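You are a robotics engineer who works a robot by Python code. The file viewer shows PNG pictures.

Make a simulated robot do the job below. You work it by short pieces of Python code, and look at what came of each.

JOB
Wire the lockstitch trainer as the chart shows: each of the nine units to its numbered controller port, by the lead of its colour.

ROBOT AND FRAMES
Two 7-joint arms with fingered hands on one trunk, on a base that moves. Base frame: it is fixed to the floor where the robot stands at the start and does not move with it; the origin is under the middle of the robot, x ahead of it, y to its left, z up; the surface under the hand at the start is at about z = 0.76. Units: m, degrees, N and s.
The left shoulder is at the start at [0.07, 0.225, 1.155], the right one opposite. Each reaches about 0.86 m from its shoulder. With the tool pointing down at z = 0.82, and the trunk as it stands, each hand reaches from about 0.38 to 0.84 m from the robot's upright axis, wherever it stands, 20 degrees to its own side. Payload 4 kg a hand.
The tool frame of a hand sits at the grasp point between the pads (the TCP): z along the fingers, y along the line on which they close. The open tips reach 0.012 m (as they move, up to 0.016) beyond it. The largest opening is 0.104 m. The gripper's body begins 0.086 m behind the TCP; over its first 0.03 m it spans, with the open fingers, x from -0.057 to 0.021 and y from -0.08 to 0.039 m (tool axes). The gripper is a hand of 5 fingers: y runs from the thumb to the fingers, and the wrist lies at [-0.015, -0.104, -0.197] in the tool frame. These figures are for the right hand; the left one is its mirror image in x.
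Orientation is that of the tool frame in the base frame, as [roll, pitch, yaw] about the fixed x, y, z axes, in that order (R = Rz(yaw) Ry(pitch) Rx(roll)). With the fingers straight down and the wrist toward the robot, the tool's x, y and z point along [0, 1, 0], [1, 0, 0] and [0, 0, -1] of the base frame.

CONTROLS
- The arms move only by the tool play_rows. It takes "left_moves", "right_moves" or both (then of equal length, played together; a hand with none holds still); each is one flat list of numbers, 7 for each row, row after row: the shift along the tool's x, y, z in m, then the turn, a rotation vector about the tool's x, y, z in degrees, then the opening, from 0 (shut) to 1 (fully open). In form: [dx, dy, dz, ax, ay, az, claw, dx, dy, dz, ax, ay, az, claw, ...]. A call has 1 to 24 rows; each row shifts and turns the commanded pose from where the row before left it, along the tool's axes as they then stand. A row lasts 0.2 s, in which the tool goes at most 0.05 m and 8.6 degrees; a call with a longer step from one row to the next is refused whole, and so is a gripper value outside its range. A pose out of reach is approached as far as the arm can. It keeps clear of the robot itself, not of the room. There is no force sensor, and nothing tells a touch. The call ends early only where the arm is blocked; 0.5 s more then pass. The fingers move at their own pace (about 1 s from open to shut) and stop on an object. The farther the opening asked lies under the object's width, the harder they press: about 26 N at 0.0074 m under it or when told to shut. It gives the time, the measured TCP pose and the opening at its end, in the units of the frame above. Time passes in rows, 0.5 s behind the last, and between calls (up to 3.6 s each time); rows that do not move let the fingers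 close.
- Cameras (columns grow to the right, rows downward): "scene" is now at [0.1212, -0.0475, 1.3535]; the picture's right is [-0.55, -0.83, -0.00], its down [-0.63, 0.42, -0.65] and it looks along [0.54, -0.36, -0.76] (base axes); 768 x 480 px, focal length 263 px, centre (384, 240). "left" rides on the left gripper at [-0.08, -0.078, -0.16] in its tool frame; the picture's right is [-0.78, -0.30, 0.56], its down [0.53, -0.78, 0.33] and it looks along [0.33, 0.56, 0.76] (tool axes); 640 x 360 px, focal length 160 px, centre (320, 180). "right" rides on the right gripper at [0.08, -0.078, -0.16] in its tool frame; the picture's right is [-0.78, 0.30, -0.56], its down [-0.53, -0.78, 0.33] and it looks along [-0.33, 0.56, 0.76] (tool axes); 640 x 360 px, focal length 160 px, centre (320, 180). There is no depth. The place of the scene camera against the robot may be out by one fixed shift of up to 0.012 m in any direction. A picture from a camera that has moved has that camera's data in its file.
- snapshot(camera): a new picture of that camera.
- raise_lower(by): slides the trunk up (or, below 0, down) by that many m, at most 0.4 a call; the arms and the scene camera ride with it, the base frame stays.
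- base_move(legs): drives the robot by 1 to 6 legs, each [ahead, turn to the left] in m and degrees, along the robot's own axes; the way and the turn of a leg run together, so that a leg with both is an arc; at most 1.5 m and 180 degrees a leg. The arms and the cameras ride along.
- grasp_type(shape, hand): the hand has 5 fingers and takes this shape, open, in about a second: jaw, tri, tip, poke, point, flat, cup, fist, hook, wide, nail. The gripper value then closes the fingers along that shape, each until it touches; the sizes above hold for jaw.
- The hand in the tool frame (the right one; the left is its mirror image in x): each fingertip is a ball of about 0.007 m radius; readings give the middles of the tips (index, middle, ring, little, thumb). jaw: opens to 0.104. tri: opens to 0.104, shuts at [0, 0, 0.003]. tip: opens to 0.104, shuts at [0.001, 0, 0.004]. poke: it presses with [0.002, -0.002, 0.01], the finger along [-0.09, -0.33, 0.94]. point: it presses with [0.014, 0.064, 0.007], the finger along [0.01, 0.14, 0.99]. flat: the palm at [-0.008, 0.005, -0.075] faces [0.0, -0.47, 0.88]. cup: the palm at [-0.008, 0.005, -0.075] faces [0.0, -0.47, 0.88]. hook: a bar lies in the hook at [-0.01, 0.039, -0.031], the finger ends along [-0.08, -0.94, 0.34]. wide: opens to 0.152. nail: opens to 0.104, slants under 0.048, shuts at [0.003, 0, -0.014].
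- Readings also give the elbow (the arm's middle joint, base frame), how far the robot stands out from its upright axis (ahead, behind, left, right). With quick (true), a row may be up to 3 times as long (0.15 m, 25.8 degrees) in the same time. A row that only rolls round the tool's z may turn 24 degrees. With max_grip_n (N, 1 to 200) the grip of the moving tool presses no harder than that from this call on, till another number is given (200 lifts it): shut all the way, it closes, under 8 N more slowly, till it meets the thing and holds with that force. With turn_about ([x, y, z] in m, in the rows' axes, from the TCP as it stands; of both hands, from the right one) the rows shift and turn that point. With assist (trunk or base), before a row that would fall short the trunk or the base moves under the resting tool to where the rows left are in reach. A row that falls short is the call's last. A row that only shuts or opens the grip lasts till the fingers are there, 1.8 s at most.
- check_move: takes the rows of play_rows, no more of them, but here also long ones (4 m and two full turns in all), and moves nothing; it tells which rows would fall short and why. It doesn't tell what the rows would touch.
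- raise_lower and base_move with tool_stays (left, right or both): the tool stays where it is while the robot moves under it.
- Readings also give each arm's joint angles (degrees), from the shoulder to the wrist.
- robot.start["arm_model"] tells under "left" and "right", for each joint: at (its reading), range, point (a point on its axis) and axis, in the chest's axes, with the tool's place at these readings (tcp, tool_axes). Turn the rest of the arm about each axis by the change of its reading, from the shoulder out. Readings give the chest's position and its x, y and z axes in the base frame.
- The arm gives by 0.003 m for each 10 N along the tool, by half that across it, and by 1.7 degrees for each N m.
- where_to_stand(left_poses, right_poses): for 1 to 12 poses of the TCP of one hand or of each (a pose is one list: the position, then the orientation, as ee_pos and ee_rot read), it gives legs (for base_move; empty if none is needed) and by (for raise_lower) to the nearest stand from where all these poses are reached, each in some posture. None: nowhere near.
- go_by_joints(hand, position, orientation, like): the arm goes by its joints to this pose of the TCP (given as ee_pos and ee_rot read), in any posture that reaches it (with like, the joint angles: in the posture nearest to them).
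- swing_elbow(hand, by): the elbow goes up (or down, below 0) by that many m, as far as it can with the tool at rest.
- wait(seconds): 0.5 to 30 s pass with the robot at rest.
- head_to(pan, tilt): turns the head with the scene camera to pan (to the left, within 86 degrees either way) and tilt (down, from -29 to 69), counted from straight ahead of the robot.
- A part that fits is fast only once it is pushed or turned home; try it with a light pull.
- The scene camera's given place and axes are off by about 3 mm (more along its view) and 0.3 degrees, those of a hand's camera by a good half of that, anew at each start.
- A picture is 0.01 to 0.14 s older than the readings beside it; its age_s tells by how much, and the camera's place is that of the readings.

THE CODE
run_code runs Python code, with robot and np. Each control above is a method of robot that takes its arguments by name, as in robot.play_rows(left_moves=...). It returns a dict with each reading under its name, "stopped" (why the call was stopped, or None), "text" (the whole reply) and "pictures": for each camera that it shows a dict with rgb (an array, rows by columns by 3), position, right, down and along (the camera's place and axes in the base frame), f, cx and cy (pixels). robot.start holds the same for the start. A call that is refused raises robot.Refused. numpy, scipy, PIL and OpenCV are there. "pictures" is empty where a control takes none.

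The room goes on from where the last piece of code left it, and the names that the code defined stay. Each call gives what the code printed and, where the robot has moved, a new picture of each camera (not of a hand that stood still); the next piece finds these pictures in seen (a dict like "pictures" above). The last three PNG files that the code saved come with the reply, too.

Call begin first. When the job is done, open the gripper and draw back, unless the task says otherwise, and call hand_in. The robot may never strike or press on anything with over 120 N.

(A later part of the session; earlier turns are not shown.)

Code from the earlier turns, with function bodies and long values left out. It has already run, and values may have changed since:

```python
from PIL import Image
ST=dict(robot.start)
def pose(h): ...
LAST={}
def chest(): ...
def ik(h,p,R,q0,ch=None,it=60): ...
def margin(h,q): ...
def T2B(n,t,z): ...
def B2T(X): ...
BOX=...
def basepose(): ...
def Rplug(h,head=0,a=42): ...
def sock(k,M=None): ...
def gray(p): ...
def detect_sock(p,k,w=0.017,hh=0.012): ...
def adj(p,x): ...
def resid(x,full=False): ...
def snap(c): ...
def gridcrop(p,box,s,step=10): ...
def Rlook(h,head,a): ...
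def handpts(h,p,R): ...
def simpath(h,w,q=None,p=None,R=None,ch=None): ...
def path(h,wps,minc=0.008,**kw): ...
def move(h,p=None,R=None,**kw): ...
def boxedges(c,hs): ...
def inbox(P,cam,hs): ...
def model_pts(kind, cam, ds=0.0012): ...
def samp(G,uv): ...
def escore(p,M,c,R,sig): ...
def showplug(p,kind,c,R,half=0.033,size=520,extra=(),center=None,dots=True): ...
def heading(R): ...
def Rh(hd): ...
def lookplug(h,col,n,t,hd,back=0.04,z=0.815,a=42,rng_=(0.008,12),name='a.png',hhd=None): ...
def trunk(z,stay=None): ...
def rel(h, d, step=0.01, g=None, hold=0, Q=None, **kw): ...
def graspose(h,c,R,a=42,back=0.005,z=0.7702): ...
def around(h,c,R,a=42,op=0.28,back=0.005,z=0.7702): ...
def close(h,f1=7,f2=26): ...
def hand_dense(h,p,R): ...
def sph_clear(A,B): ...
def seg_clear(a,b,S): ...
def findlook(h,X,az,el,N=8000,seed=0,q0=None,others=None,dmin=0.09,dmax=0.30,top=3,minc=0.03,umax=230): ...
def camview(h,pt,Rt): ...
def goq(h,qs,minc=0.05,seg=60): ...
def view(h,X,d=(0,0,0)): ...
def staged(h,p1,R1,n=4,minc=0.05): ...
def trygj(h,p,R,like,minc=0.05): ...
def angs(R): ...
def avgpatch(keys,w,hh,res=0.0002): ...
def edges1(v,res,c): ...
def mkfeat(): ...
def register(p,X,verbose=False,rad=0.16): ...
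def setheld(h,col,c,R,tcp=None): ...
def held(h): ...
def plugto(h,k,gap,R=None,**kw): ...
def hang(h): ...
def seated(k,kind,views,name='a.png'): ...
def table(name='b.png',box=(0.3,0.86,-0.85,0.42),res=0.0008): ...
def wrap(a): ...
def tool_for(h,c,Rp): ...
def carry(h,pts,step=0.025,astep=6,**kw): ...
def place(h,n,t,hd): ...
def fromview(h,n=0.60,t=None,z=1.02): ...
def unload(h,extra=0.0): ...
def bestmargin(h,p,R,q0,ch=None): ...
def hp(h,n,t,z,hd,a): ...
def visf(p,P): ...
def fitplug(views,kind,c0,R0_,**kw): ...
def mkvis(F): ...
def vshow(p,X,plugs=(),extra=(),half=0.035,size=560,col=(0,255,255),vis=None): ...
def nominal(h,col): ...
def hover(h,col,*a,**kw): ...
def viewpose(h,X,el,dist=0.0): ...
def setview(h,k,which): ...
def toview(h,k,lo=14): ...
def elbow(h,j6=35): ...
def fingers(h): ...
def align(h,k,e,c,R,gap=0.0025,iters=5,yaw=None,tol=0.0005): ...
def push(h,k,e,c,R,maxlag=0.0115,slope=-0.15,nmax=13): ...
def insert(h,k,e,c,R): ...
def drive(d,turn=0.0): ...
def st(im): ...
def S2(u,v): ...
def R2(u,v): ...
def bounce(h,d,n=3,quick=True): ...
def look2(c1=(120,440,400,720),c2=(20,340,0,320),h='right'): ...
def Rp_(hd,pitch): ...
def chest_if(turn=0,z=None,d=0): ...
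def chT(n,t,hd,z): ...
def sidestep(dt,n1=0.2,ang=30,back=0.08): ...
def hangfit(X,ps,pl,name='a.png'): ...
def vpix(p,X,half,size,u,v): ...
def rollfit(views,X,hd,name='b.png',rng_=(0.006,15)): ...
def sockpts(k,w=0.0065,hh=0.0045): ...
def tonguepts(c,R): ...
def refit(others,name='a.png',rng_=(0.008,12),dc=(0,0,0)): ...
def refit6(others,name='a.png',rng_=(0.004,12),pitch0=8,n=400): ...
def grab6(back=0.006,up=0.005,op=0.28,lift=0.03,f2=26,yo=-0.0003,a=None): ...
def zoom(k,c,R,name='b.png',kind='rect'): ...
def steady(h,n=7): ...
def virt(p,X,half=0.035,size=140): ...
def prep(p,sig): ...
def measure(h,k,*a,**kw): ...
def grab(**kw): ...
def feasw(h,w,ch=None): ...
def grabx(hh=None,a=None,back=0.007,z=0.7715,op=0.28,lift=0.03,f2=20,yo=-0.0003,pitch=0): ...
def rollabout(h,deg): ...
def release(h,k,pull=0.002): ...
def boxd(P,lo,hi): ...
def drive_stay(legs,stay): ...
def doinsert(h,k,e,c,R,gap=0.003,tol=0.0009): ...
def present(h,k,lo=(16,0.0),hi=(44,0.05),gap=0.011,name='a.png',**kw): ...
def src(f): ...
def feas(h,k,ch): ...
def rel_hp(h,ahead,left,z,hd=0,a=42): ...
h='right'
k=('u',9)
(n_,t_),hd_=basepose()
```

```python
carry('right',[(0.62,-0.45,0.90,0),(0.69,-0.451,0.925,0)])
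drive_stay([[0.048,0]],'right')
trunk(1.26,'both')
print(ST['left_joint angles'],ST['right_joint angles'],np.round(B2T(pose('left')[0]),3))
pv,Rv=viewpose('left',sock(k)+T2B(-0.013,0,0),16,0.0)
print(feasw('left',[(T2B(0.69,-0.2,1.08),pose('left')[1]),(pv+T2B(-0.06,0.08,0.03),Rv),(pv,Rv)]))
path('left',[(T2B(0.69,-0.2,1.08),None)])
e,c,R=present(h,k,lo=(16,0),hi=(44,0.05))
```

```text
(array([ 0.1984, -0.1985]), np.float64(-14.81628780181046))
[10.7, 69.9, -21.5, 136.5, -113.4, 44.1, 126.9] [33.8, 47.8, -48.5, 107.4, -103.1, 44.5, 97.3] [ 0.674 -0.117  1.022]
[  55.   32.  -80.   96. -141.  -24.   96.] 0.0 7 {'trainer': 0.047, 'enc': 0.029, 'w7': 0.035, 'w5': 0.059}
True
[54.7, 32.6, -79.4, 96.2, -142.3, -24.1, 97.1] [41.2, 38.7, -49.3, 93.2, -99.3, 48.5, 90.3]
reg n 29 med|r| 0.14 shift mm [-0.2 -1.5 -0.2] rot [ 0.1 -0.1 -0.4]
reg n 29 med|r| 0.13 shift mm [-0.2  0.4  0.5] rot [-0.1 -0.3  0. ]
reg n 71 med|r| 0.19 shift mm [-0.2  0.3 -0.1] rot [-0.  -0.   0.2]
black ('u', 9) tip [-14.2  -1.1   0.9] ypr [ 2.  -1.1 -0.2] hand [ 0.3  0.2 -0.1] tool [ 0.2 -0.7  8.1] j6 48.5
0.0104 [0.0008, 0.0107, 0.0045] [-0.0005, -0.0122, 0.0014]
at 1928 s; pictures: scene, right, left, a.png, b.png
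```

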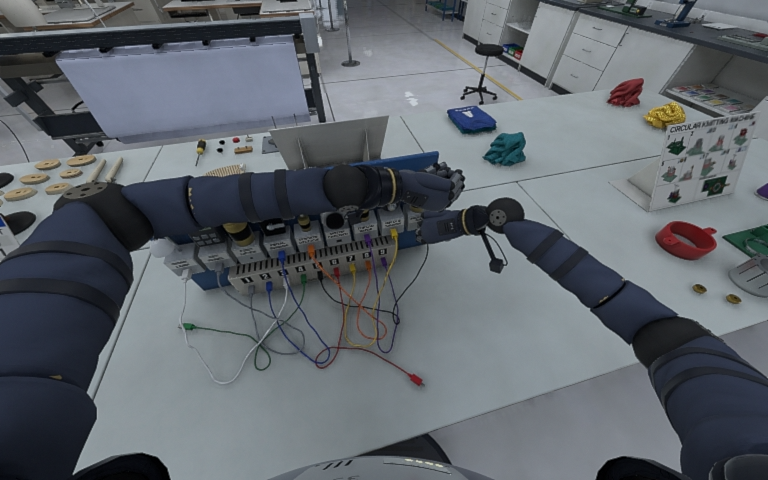

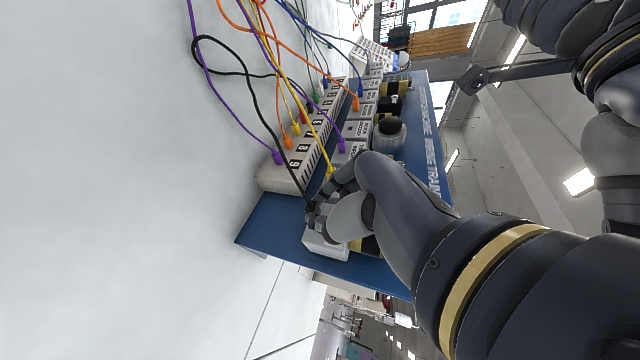

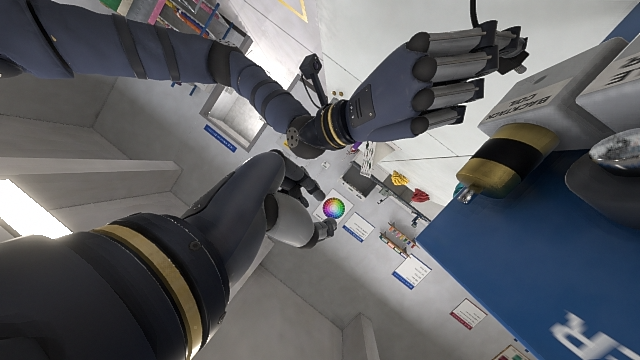

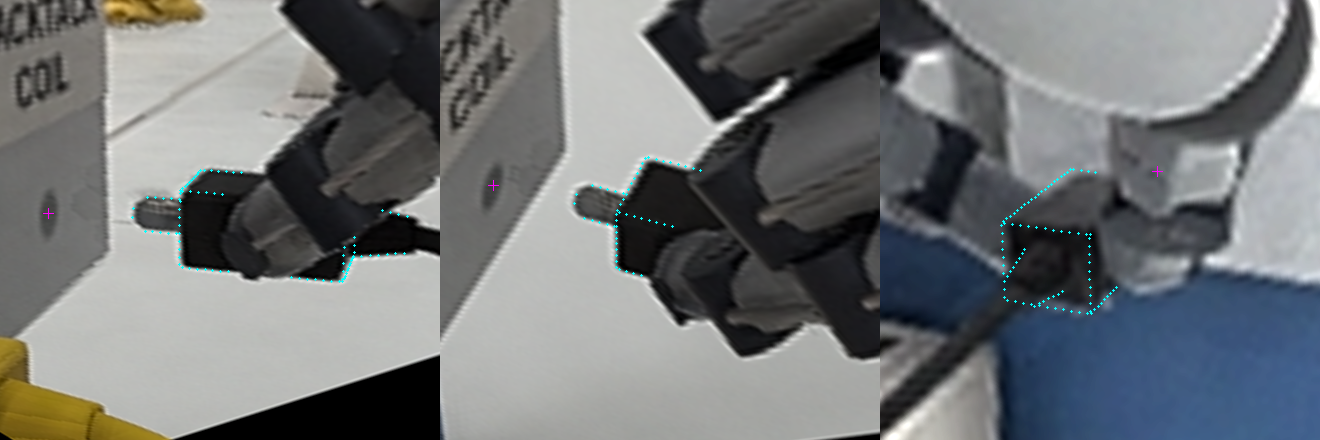

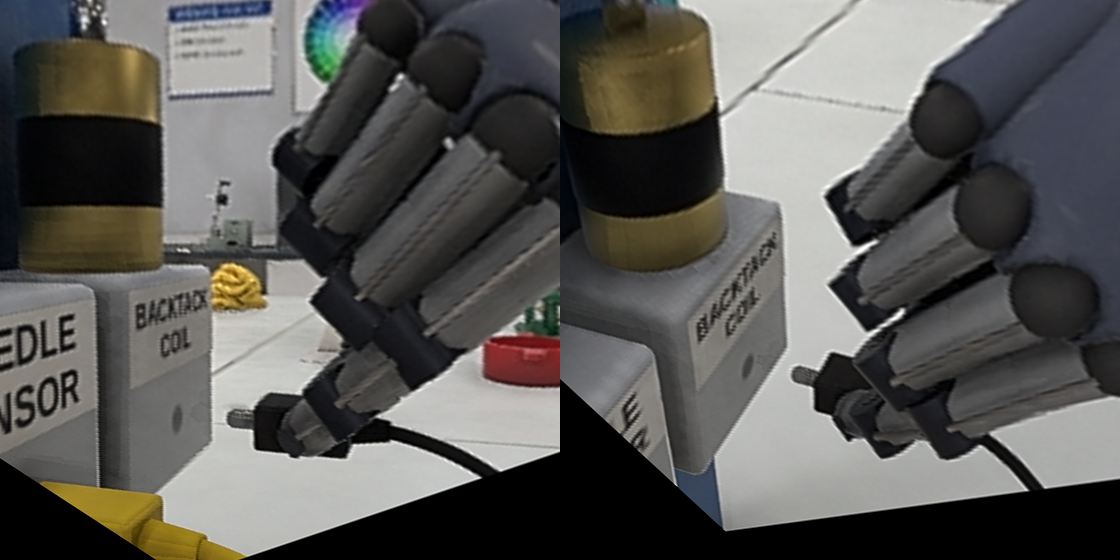

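```python
e,c,R,ok=doinsert(h,k,e,c,R)
```

```text
register: few features
black ('u', 9) tip [-2.9  1.  -0.1] ypr [1.  0.1 1.1] hand [-1.   1.   0.1] tool [-0.   0.5  6. ] j6 48.9
register: few features
black ('u', 9) tip [-2.  -2.4 -0.7] ypr [-3.   1.  -0.6] hand [-1.   1.   0.2] tool [ 0.2 -0.7  8. ] j6 49.0
black ('u', 9) tip [-3.4 -0.8 -0.3] ypr [-1.9 -0.4 -1.1] hand [ 0.7  0.3 -0.1] tool [ 1.3 -0.5  7.7] j6 49.3
black ('u', 9) tip [-3.3  0.5  0.2] ypr [ 1.9 -0.2 -1.5] hand [ 2.5  0.7 -0. ] tool [-0.4  0.7  8.4] j6 50.6
  cmd 2.5 depth 1.3 rear [-3.1  0.3] [ 1.2  1.1 -1.9]
  cmd 5.5 depth 2.9 rear [-3.2 -1.4] [ 1.2 -1.3 -2.1]
  cmd 8.5 depth 3.4 rear [-2.7 -1.6] [ 0.6 -1.9 -0.6]
  cmd 11.5 depth 5.4 rear [ 0.4 -0.8] [-2.7 -2.8 -0.1]
  cmd 14.5 depth 5.5 rear [ 0.1 -0.6] [-3.6 -2.5 -0.3]
  cmd 17.5 depth 10.5 rear [ 0.4 -1.8] [-3.5 -2.4 -0.6]
  cmd 20.5 depth 11.8 rear [-0.5  0.5] [-2.4 -0.3 -1.1]
home 0.0097 [0.0015, 0.0084, 0.0035] [0.0034, -0.0112, 0.0016]
register: few features
black ('u', 9) tip [11.  -2.   0.5] ypr [-2.7  0.3  0.4] hand [2.5 0.6 0. ] tool [ 2.5 -4.6  6.5] j6 51.2
register: few features
('u', 9) seated: gap mm -1.5 [-0.2  0.8] [-0.1 -0.3  1.7]
at 1956 s; pictures: scene, right, left, a.png, b.png, c.png
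```

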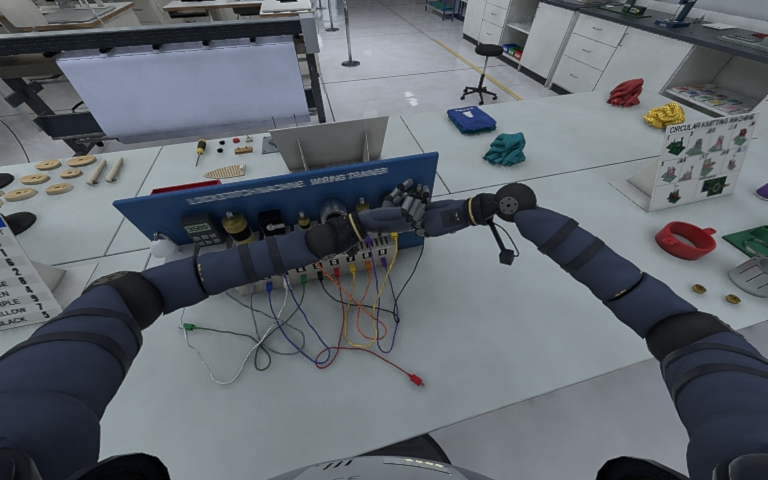

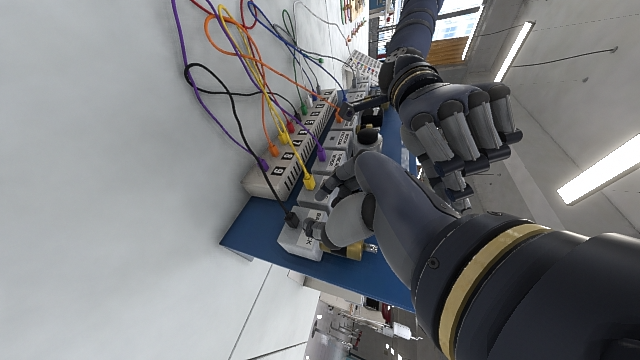

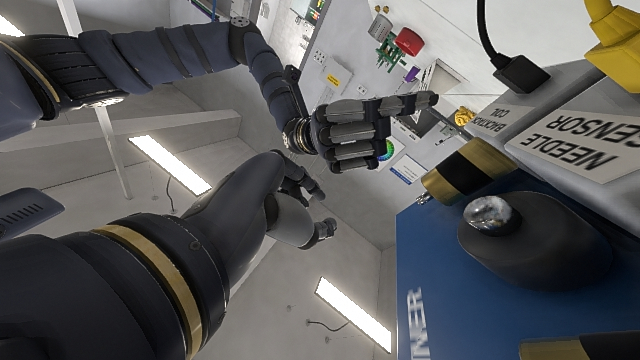

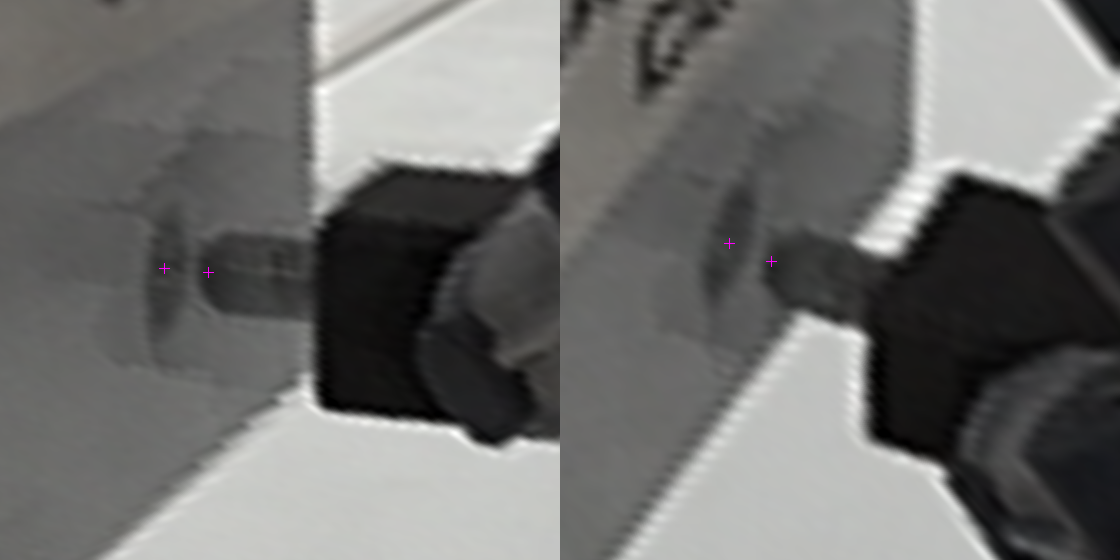

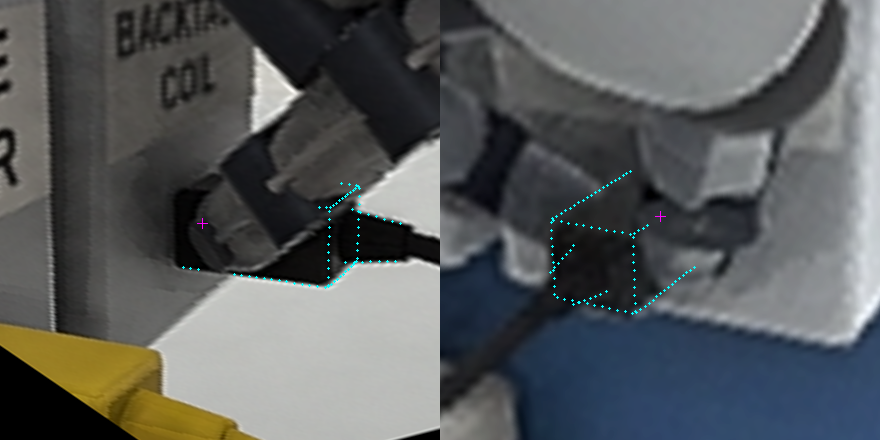

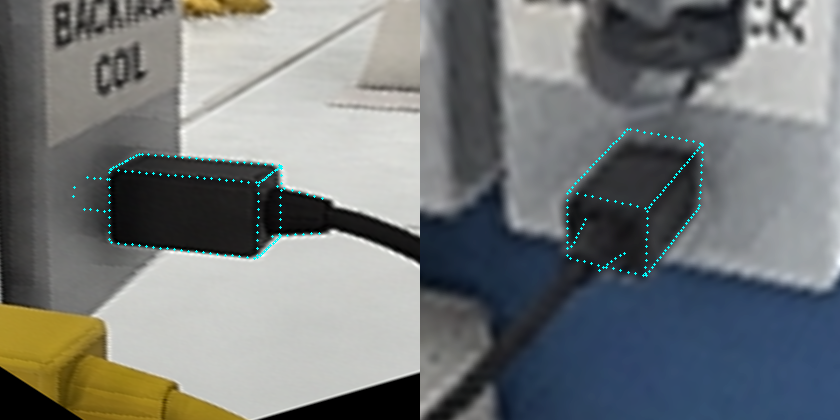

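```python
BOX['w9']=([0.745,-0.461,0.915],[0.79,-0.441,0.935])
path('left',[(pose('left')[0]+T2B(-0.05,0.10,0.03),None)])
path('right',[(pose('right')[0]+T2B(-0.05,-0.02,0.02),None),hp('right',0.60,-0.53,1.0,-15,42)])
drive(-0.07)
trunk(1.30)
p_,R_=rel_hp('left',0.45,0.15,1.02)
print(np.round(B2T(p_),3),ik('left',p_,R_,np.array([20,60,-40,120,-110,35,110.])))
ok=trygj('left',p_,R_,np.array([20,60,-40,120,-110,35,110.]))
print(ST['left_joint angles'],ST['right_joint angles'],basepose())
(n_,t_),hd_=basepose()
for hb in (-15,-25,-35):
    ch=chT(n_,t_,hb,1.30)
    for w in (hp('left',0.43,-0.36,0.815,-138,42),hp('left',0.455,-0.338,0.7715,-138,42)):
        q,e_=ik('left',*w,np.array([40,30,-70,90,-90,60,40.]),ch,it=100);print(hb,np.round(q),round(e_,3),round(margin('left',q).min()))
table('b.png',box=(0.3,0.86,-0.6,0.4),res=0.0008)
```

```text
(array([ 0.1313, -0.1813]), np.float64(-14.84142203954584))
[ 0.604 -0.149  1.02 ] (array([  19.2546,   58.6015,  -37.4541,  133.8135, -130.1832,   47.1054,  134.4718]), np.float64(1.7592655772789878e-05))
ok [  19.   59.  -37.  134. -130.   47.  134.] [20.4, 59.9, -39.2, 133.8, -130.3, 45.6, 135.6]
[20.4, 59.9, -39.2, 133.8, -130.3, 45.6, 135.6] [23.5, 72.5, -37.4, 128.7, -109.5, 36.8, 122.8] (array([ 0.1303, -0.1794]), np.float64(-14.84142203954584))
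-15 [ 49.  -4. -84.  48. -79.  96.   3.] 0.0 19
-15 [ 48.  -8. -85.  32. -81.  97. -10.] 0.0 15
-25 [ 47.  10. -81.  63. -78.  92.  10.] 0.0 23
-25 [ 46.   9. -81.  51. -79.  92.  -1.] 0.0 23
-35 [ 43.  23. -77.  74. -77.  87.  14.] 0.0 28
-35 [ 42.  23. -77.  64. -78.  87.   4.] 0.0 28
at 1964 s; pictures: scene, right, left, b.png
```

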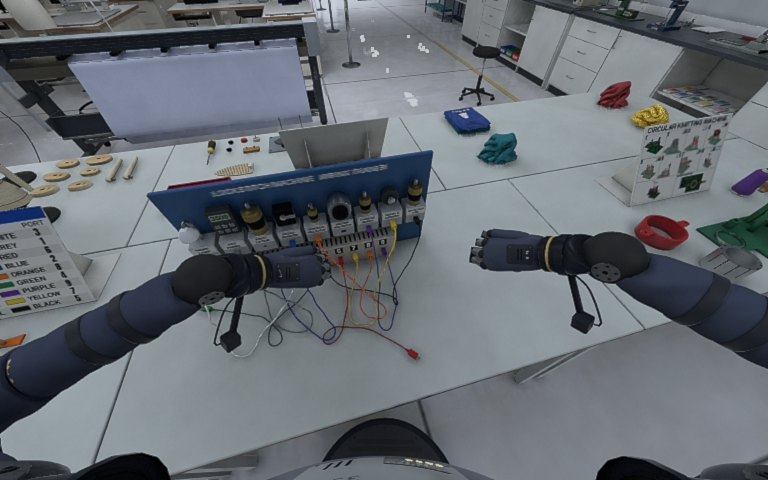

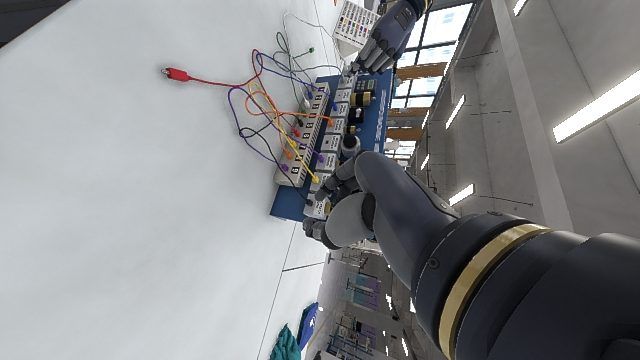

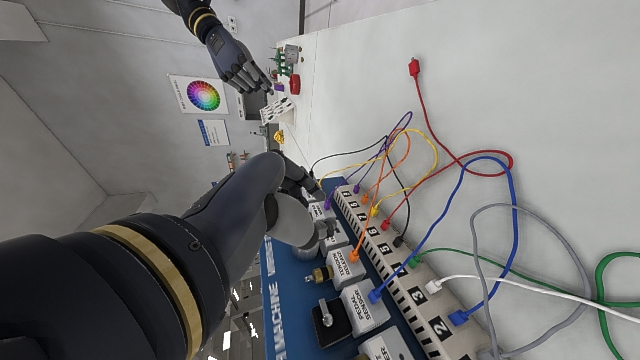

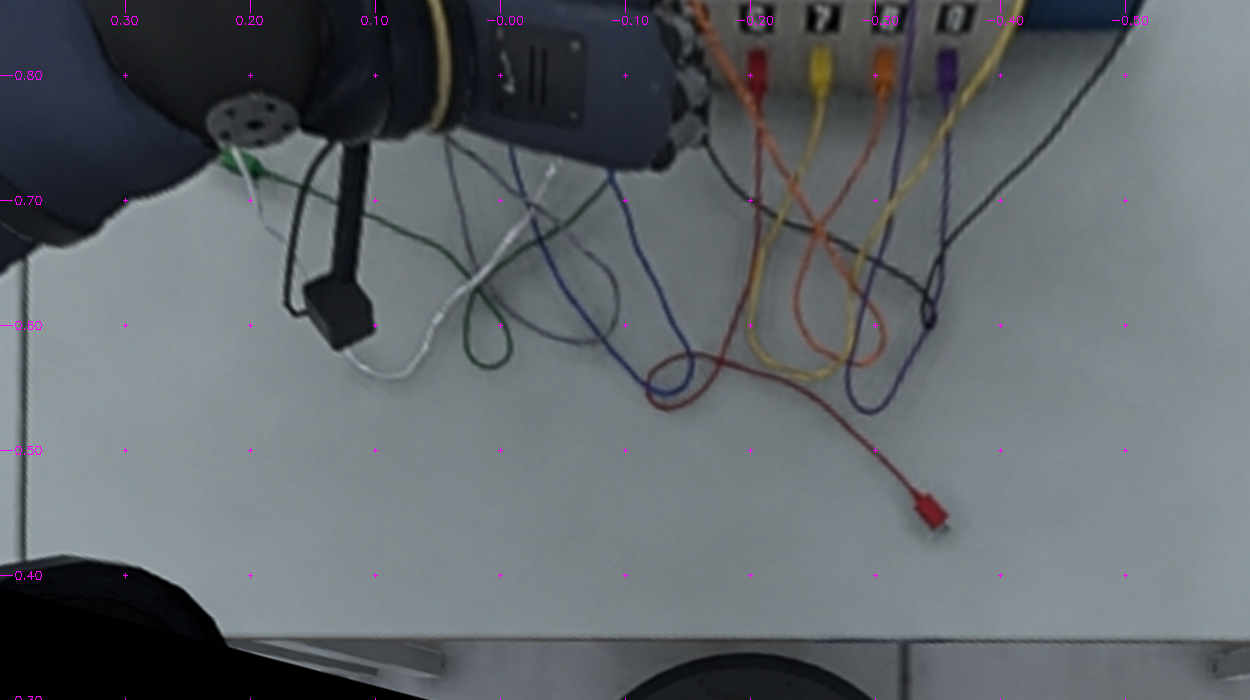

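```python
h='left';k=('u',3)
drive(0,-15)
path('left',[hp('left',0.50,-0.30,0.93,-90,42)])
hover('left','red',0.451,-0.344,-138,fwd=0.025,rng_=(0.008,15))
refit([snap('right')])
```

```text
(array([ 0.1306, -0.1789]), np.float64(-30.06687062108228))
red at [ 0.4491 -0.3407  0.7664] heading -139.2 q [42.3, 16.2, -73.1, 68.3, -82.2, 92.5, 12.7]
red at [ 0.4495 -0.3403  0.7664] heading -138.9
at 1970 s; pictures: scene, right, left, a.png
```

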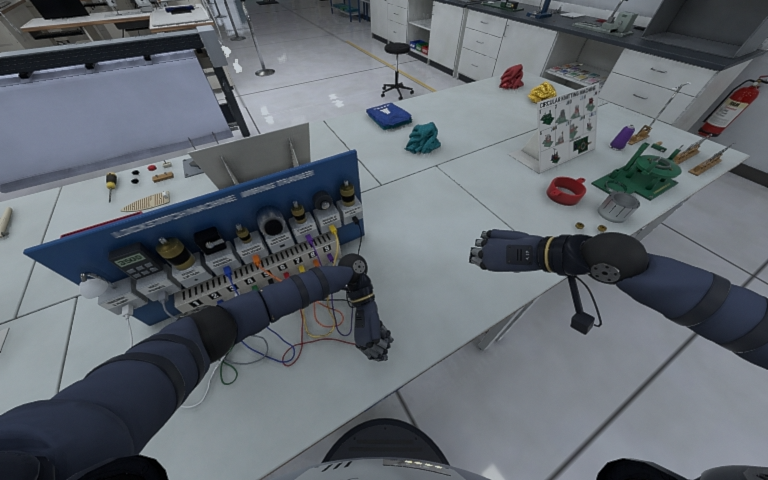

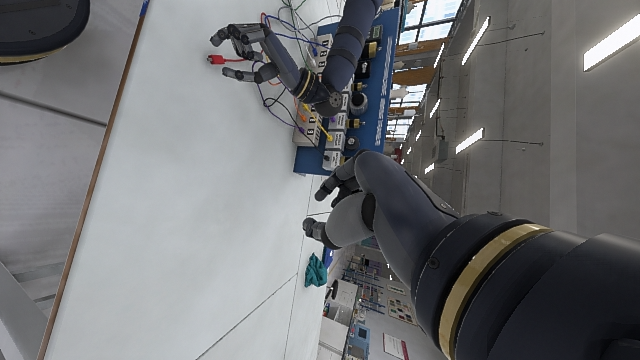

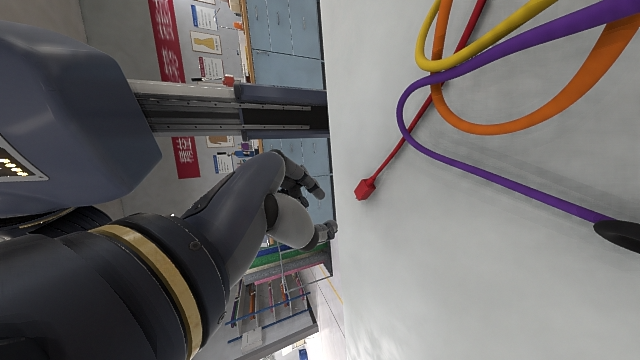

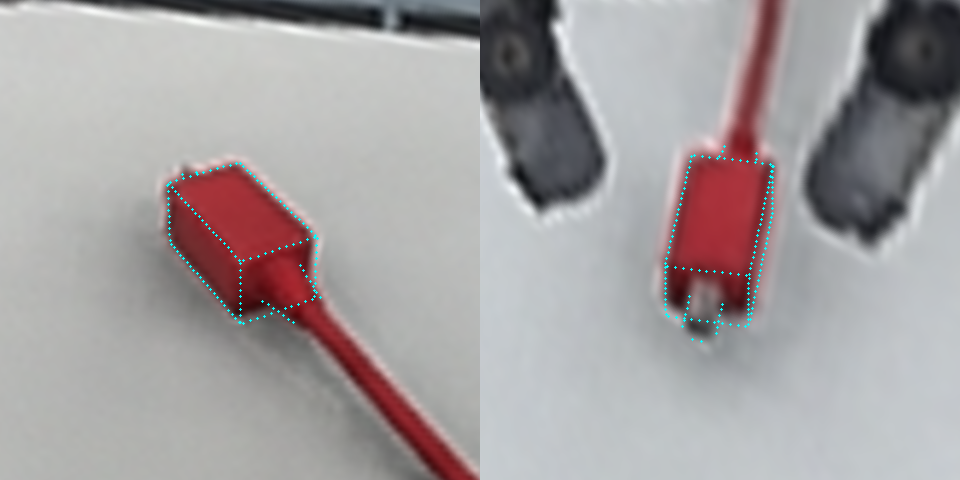

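```python
c_=LAST['hov'][2]
move('left',np.r_[c_[:2],0.82],Rplug('left',-117,42))
grabx(hh=-117,back=0.005,op=0.3,f2=19)
```

```text
around err mm [ 0.1 -0.9  0.6] [33.7, 25.0, -68.0, 72.2, -81.1, 77.9, 17.7]
closed 0.0144 0.0104 [-0.0011, 0.0083, 0.0026] [0.0003, -0.0136, 0.002]
w 0.0103
at 1977 s; pictures: scene, left, a.png
```

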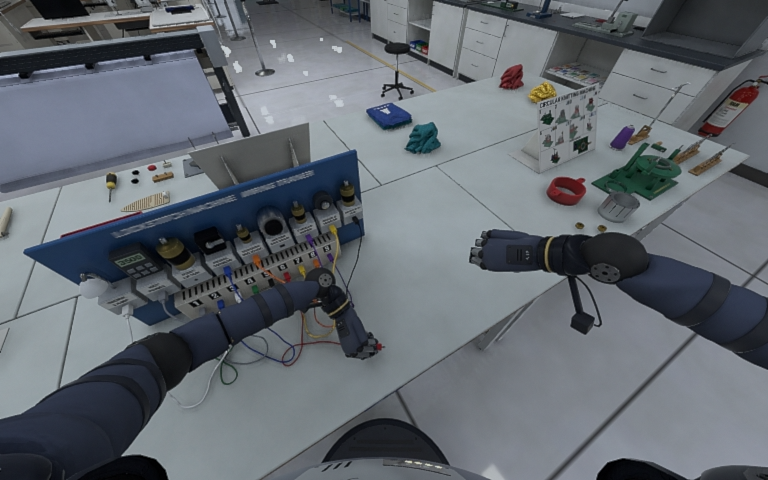

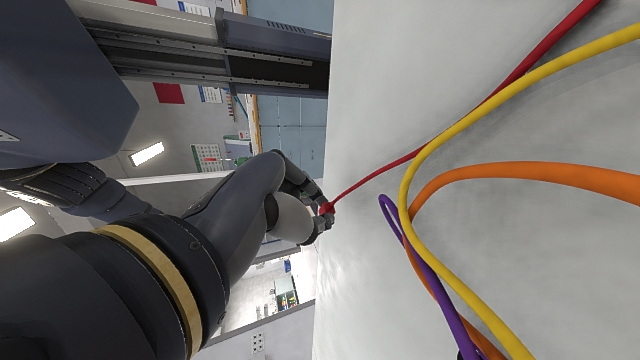

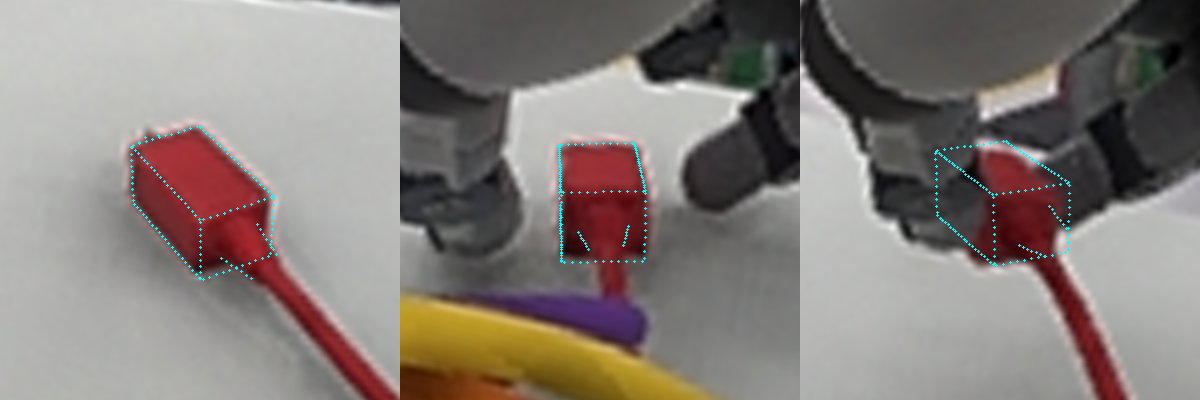

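```python
carry('left',[(0.445,-0.335,0.84,-110),(0.44,-0.22,0.84,-75)])
path('right',[rel_hp('right',0.45,-0.2,1.0)])
(n_,t_),hd_=basepose()
drive_stay([[0,5-hd_]],'left')
print(ST['left_joint angles'],np.round(B2T(pose('right')[0]),3))
carry('left',[(0.45,-0.08,0.84,-45),(0.49,0.01,0.86,-20)])
print(ST['left_joint angles'])
table('b.png',box=(0.3,0.86,-0.6,0.4),res=0.0008)
```

```text
(array([ 0.1303, -0.1794]), np.float64(4.901431357147921))
[32.1, 24.4, -70.3, 95.0, -89.1, 67.2, 45.0] [ 0.595 -0.34   0.999]
[8.9, 63.5, -52.3, 116.3, -88.2, 26.3, 65.5]
at 1990 s; pictures: scene, right, left, b.png
```

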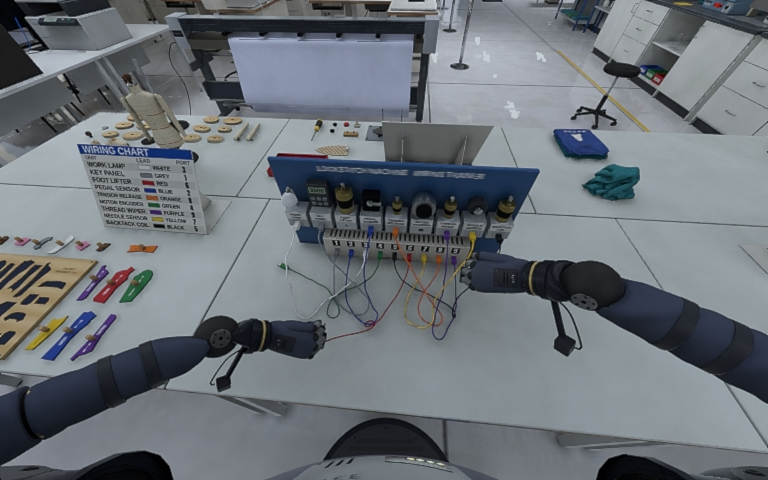

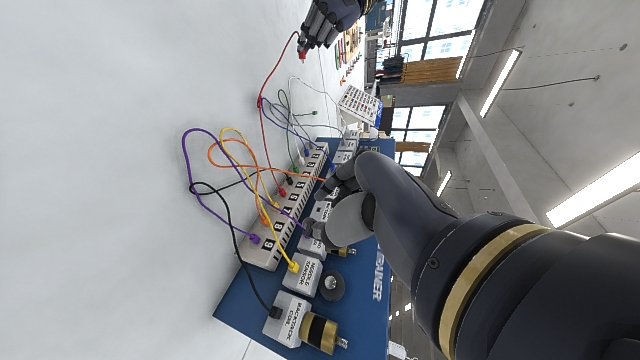

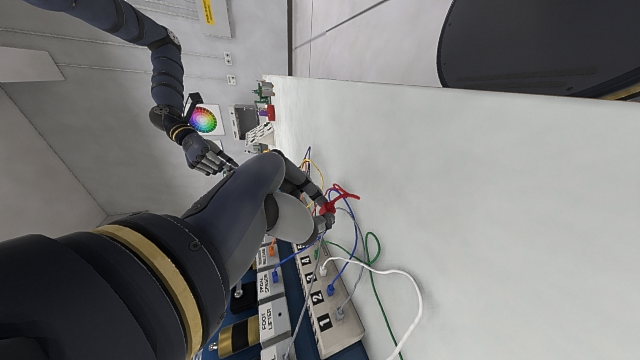

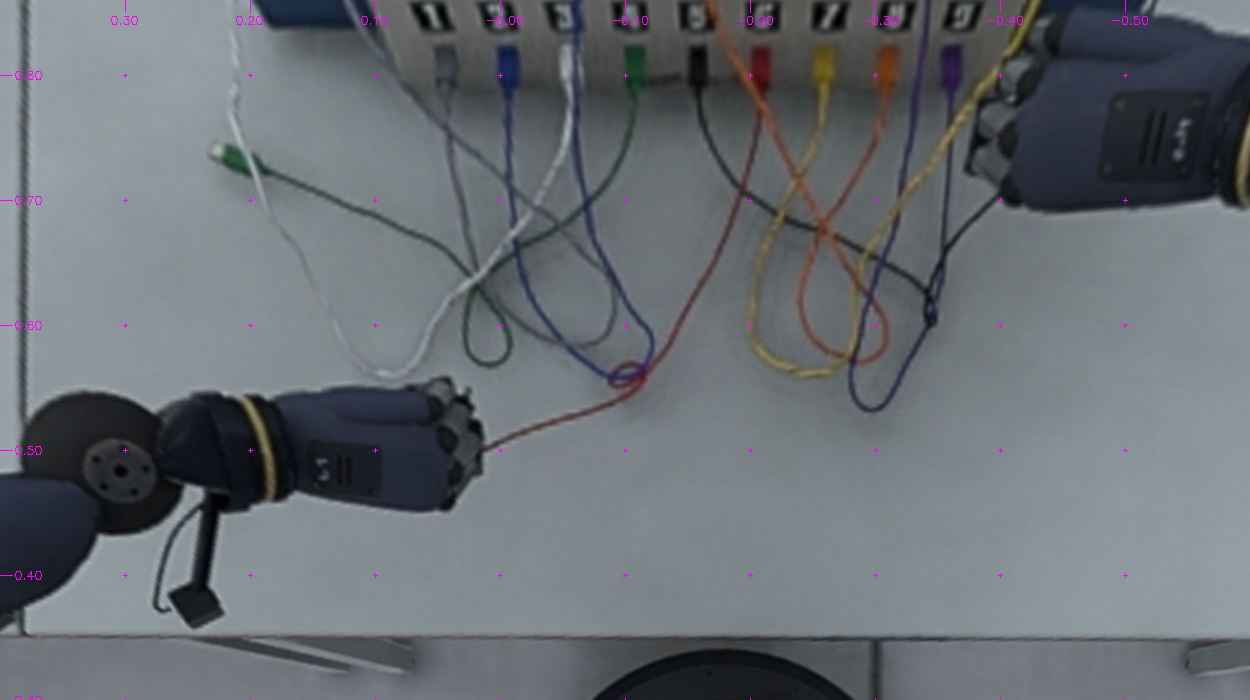

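```python
X=T2B(0.56,-0.10,0.772)
Image.fromarray(np.hstack([vshow(snap(x),X,half=0.06,size=480) for x in('right','left','scene')])).save('a.png')
```

```text
at 1990 s; pictures: a.png
```

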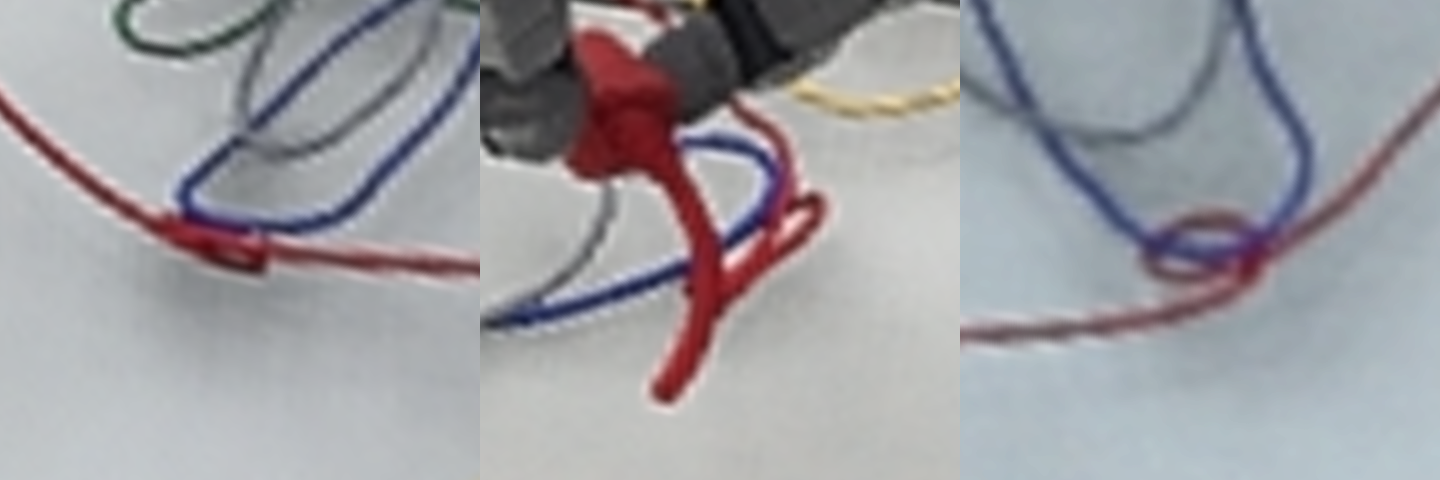

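```python
carry('left',[(0.55,-0.01,0.885,-10),(0.63,-0.008,0.915,0)])
(n_,t_),hd_=basepose()
drive_stay([[0.2-n_,0],[0,6]],'left')
trunk(1.26,'both')
carry('left',[(0.70,-0.007,0.925,0)])
print(ST['left_joint angles'],ST['right_joint angles'],np.round(B2T(pose('right')[0]),3))
table('c.png',box=(0.3,0.86,-0.6,0.4),res=0.0008)
pv,Rv=viewpose('right',sock(k)+T2B(-0.013,0,0),16,0.0)
print(feasw('right',[(T2B(0.69,-0.27,1.07),pose('right')[1]),(pv+T2B(-0.06,-0.08,0.03),Rv),(pv,Rv)]))
```

```text
(array([ 0.2009, -0.1739]), np.float64(10.913910236256791))
[29.2, 38.8, -45.6, 111.6, -121.7, 48.9, 111.3] [19.3, 72.0, -35.4, 133.2, -116.4, 37.8, 128.7] [ 0.681 -0.284  0.999]
[  58.   42.  -85.  101. -145.  -31.  103.] 0.0 6 {'trainer': 0.047, 'enc': 0.029, 'w7': 0.06, 'w5': 0.034}
True
at 2000 s; pictures: scene, right, left, c.png
```

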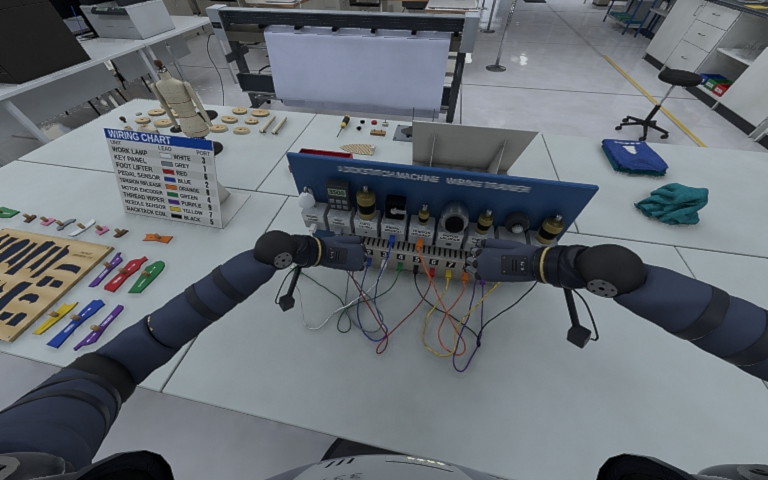

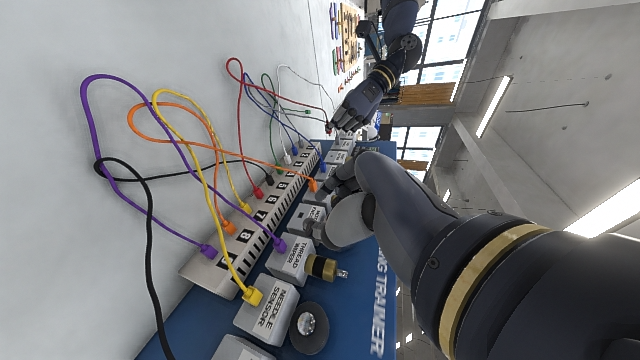

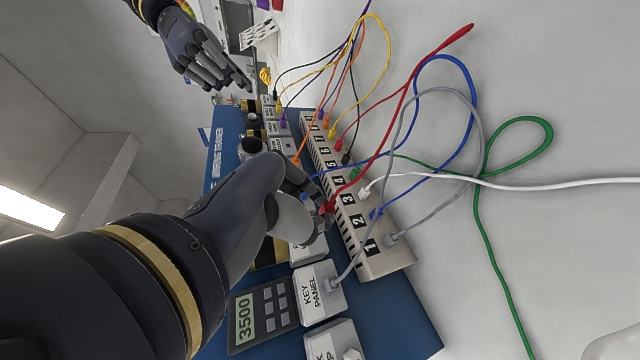

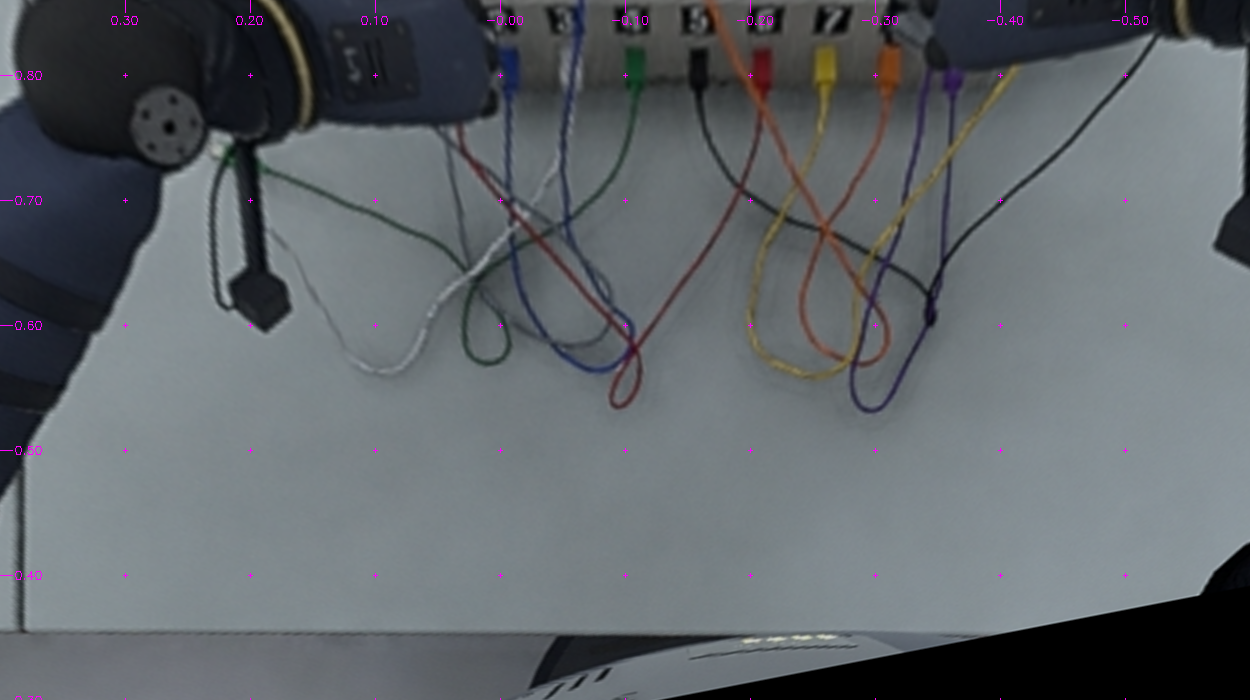

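```python
path('right',[(T2B(0.69,-0.27,1.07),None)])
e,c,R=present(h,k,lo=(16,0),hi=(44,0.05),rng_=(0.004,10))
```

```text
[35.8, 33.3, -47.4, 100.8, -117.7, 49.4, 106.8] [59.8, 41.7, -87.1, 101.2, -141.3, -31.7, 100.2]
reg n 73 med|r| 0.16 shift mm [-1.   0.2 -1.1] rot [-0.6 -0.5 -0.5]
reg n 59 med|r| 0.13 shift mm [ 0.2 -0.1  0.3] rot [-0.1 -0.1 -0.3]
reg n 262 med|r| 0.15 shift mm [-0.5  0.1  0.5] rot [ 0.4 -0.7 -0.2]
red ('u', 3) tip [-12.6   1.3  -0.3] ypr [ 3.6 -2.6 -0.8] hand [ 0.   0.3 -0. ] tool [-0.9 -1.5  8.1] j6 49.4
0.0104 [-0.0018, 0.01, 0.0043] [0.0004, -0.0128, 0.0016]
at 2015 s; pictures: scene, right, left, a.png, b.png
```

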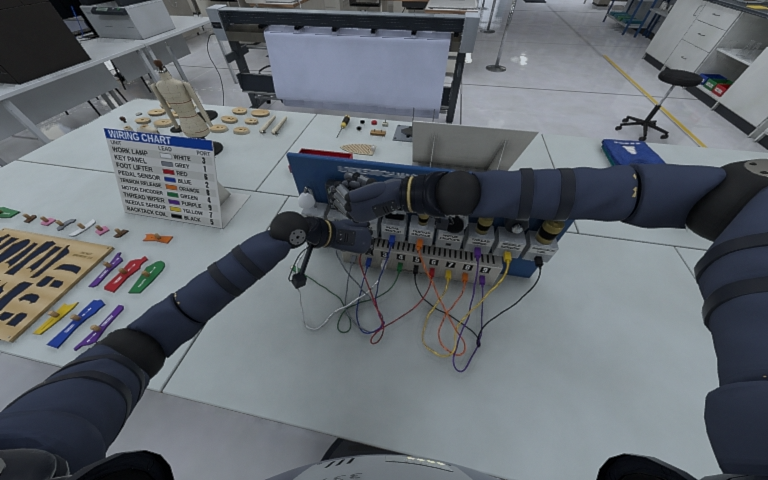

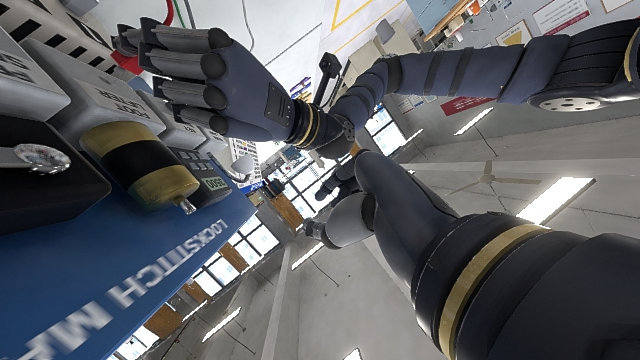

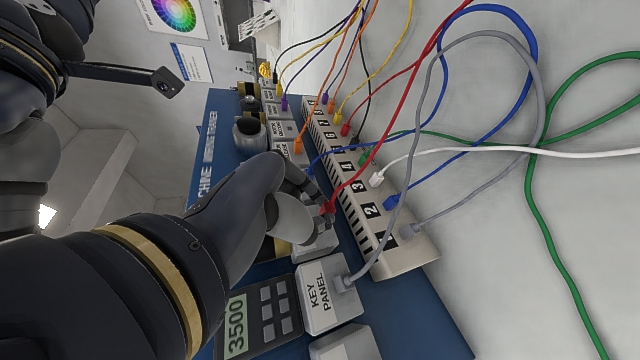

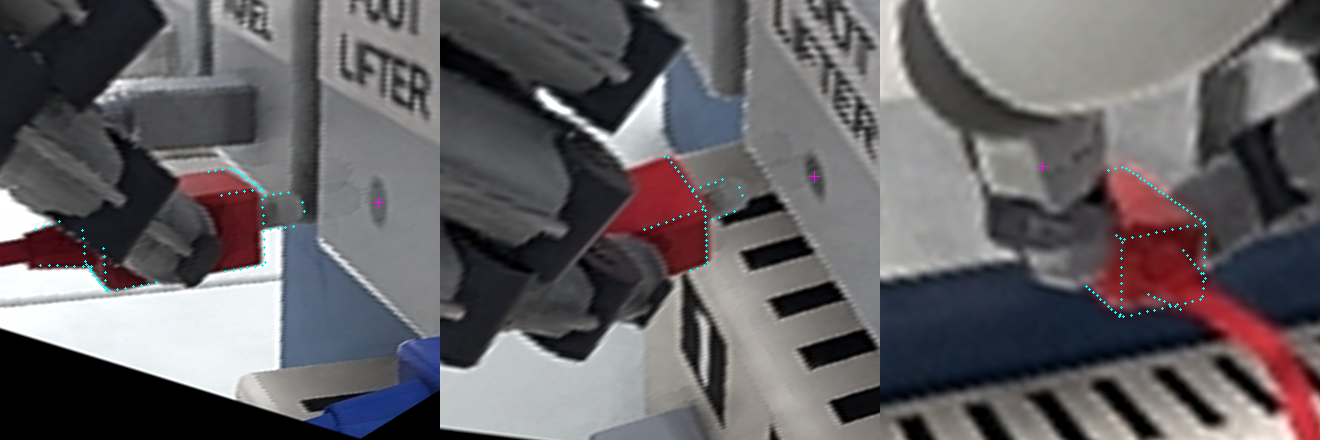

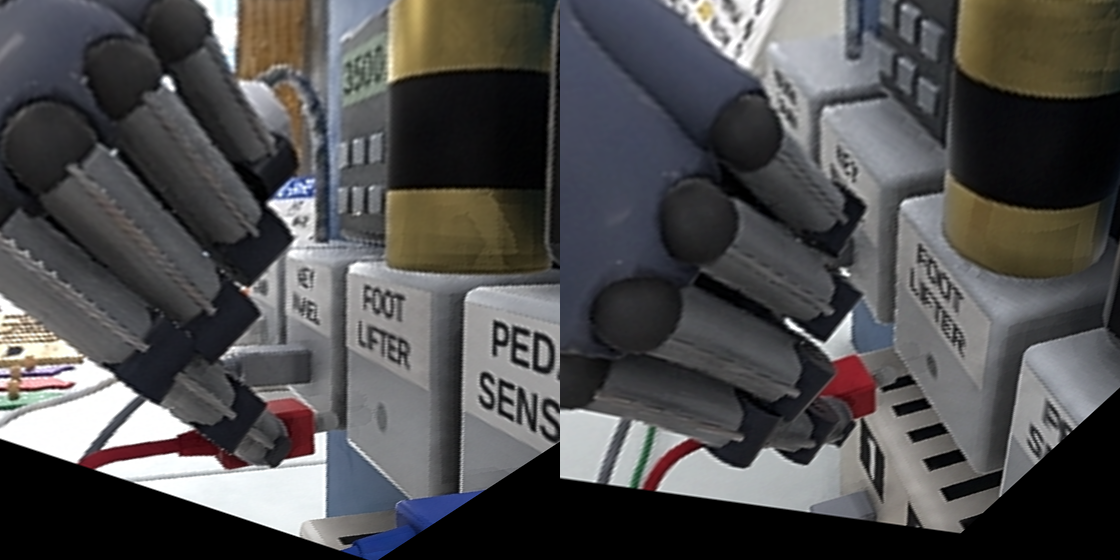

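```python
e,c,R,ok=doinsert(h,k,e,c,R)
```

```text
red ('u', 3) tip [-2.7  1.3 -0.3] ypr [ 0.8 -1.  -0.7] hand [-3.1  2.1 -0.4] tool [ 0.7 -3.   8.3] j6 51.8
red ('u', 3) tip [-2.8 -0.9 -0.5] ypr [-0.9 -1.2 -0.8] hand [-3.   2.2 -0.3] tool [ 0.6 -2.9  8.4] j6 51.8
red ('u', 3) tip [-3.3 -0.2  0.4] ypr [-0.6 -1.5 -1.3] hand [-3.   2.2 -0.3] tool [-0.2 -0.7  8.3] j6 52.2
  cmd 2.5 depth 1.4 rear [ 0.3 -0.9] [ 0.6 -1.7 -0.7]
  cmd 5.5 depth 2.7 rear [ 0.3 -0.6] [ 1.9 -0.9 -0.5]
  cmd 8.5 depth 4.2 rear [-0.2 -0.7] [ 2.8 -0.7 -0.5]
  cmd 11.5 depth 4.8 rear [-1.2 -0.9] [ 3.9 -1.5 -0.5]
  cmd 14.5 depth 8.6 rear [-0.4 -0.7] [ 3.3 -1.2  0.2]
  cmd 17.5 depth 11.2 rear [-1.1 -0.6] [ 2.2 -0.2  0.8]
  cmd 20.5 depth 11.1 rear [-0.3 -0.5] [ 1.  -0.5 -0.1]
home 0.0112 [-0.0012, 0.0102, 0.0033] [-0.003, -0.0126, 0.0025]
register: few features
red ('u', 3) tip [ 8.2  0.  -0.9] ypr [ 1.5 -0.3  0.8] hand [-3.4  2.3 -0.1] tool [-1.2 -0.7  7.3] j6 52.9
('u', 3) seated: gap mm 0.9 [0.7 0.6] [-0.2 -0.3 -1.1]
at 2044 s; pictures: scene, right, left, a.png, b.png, c.png
```

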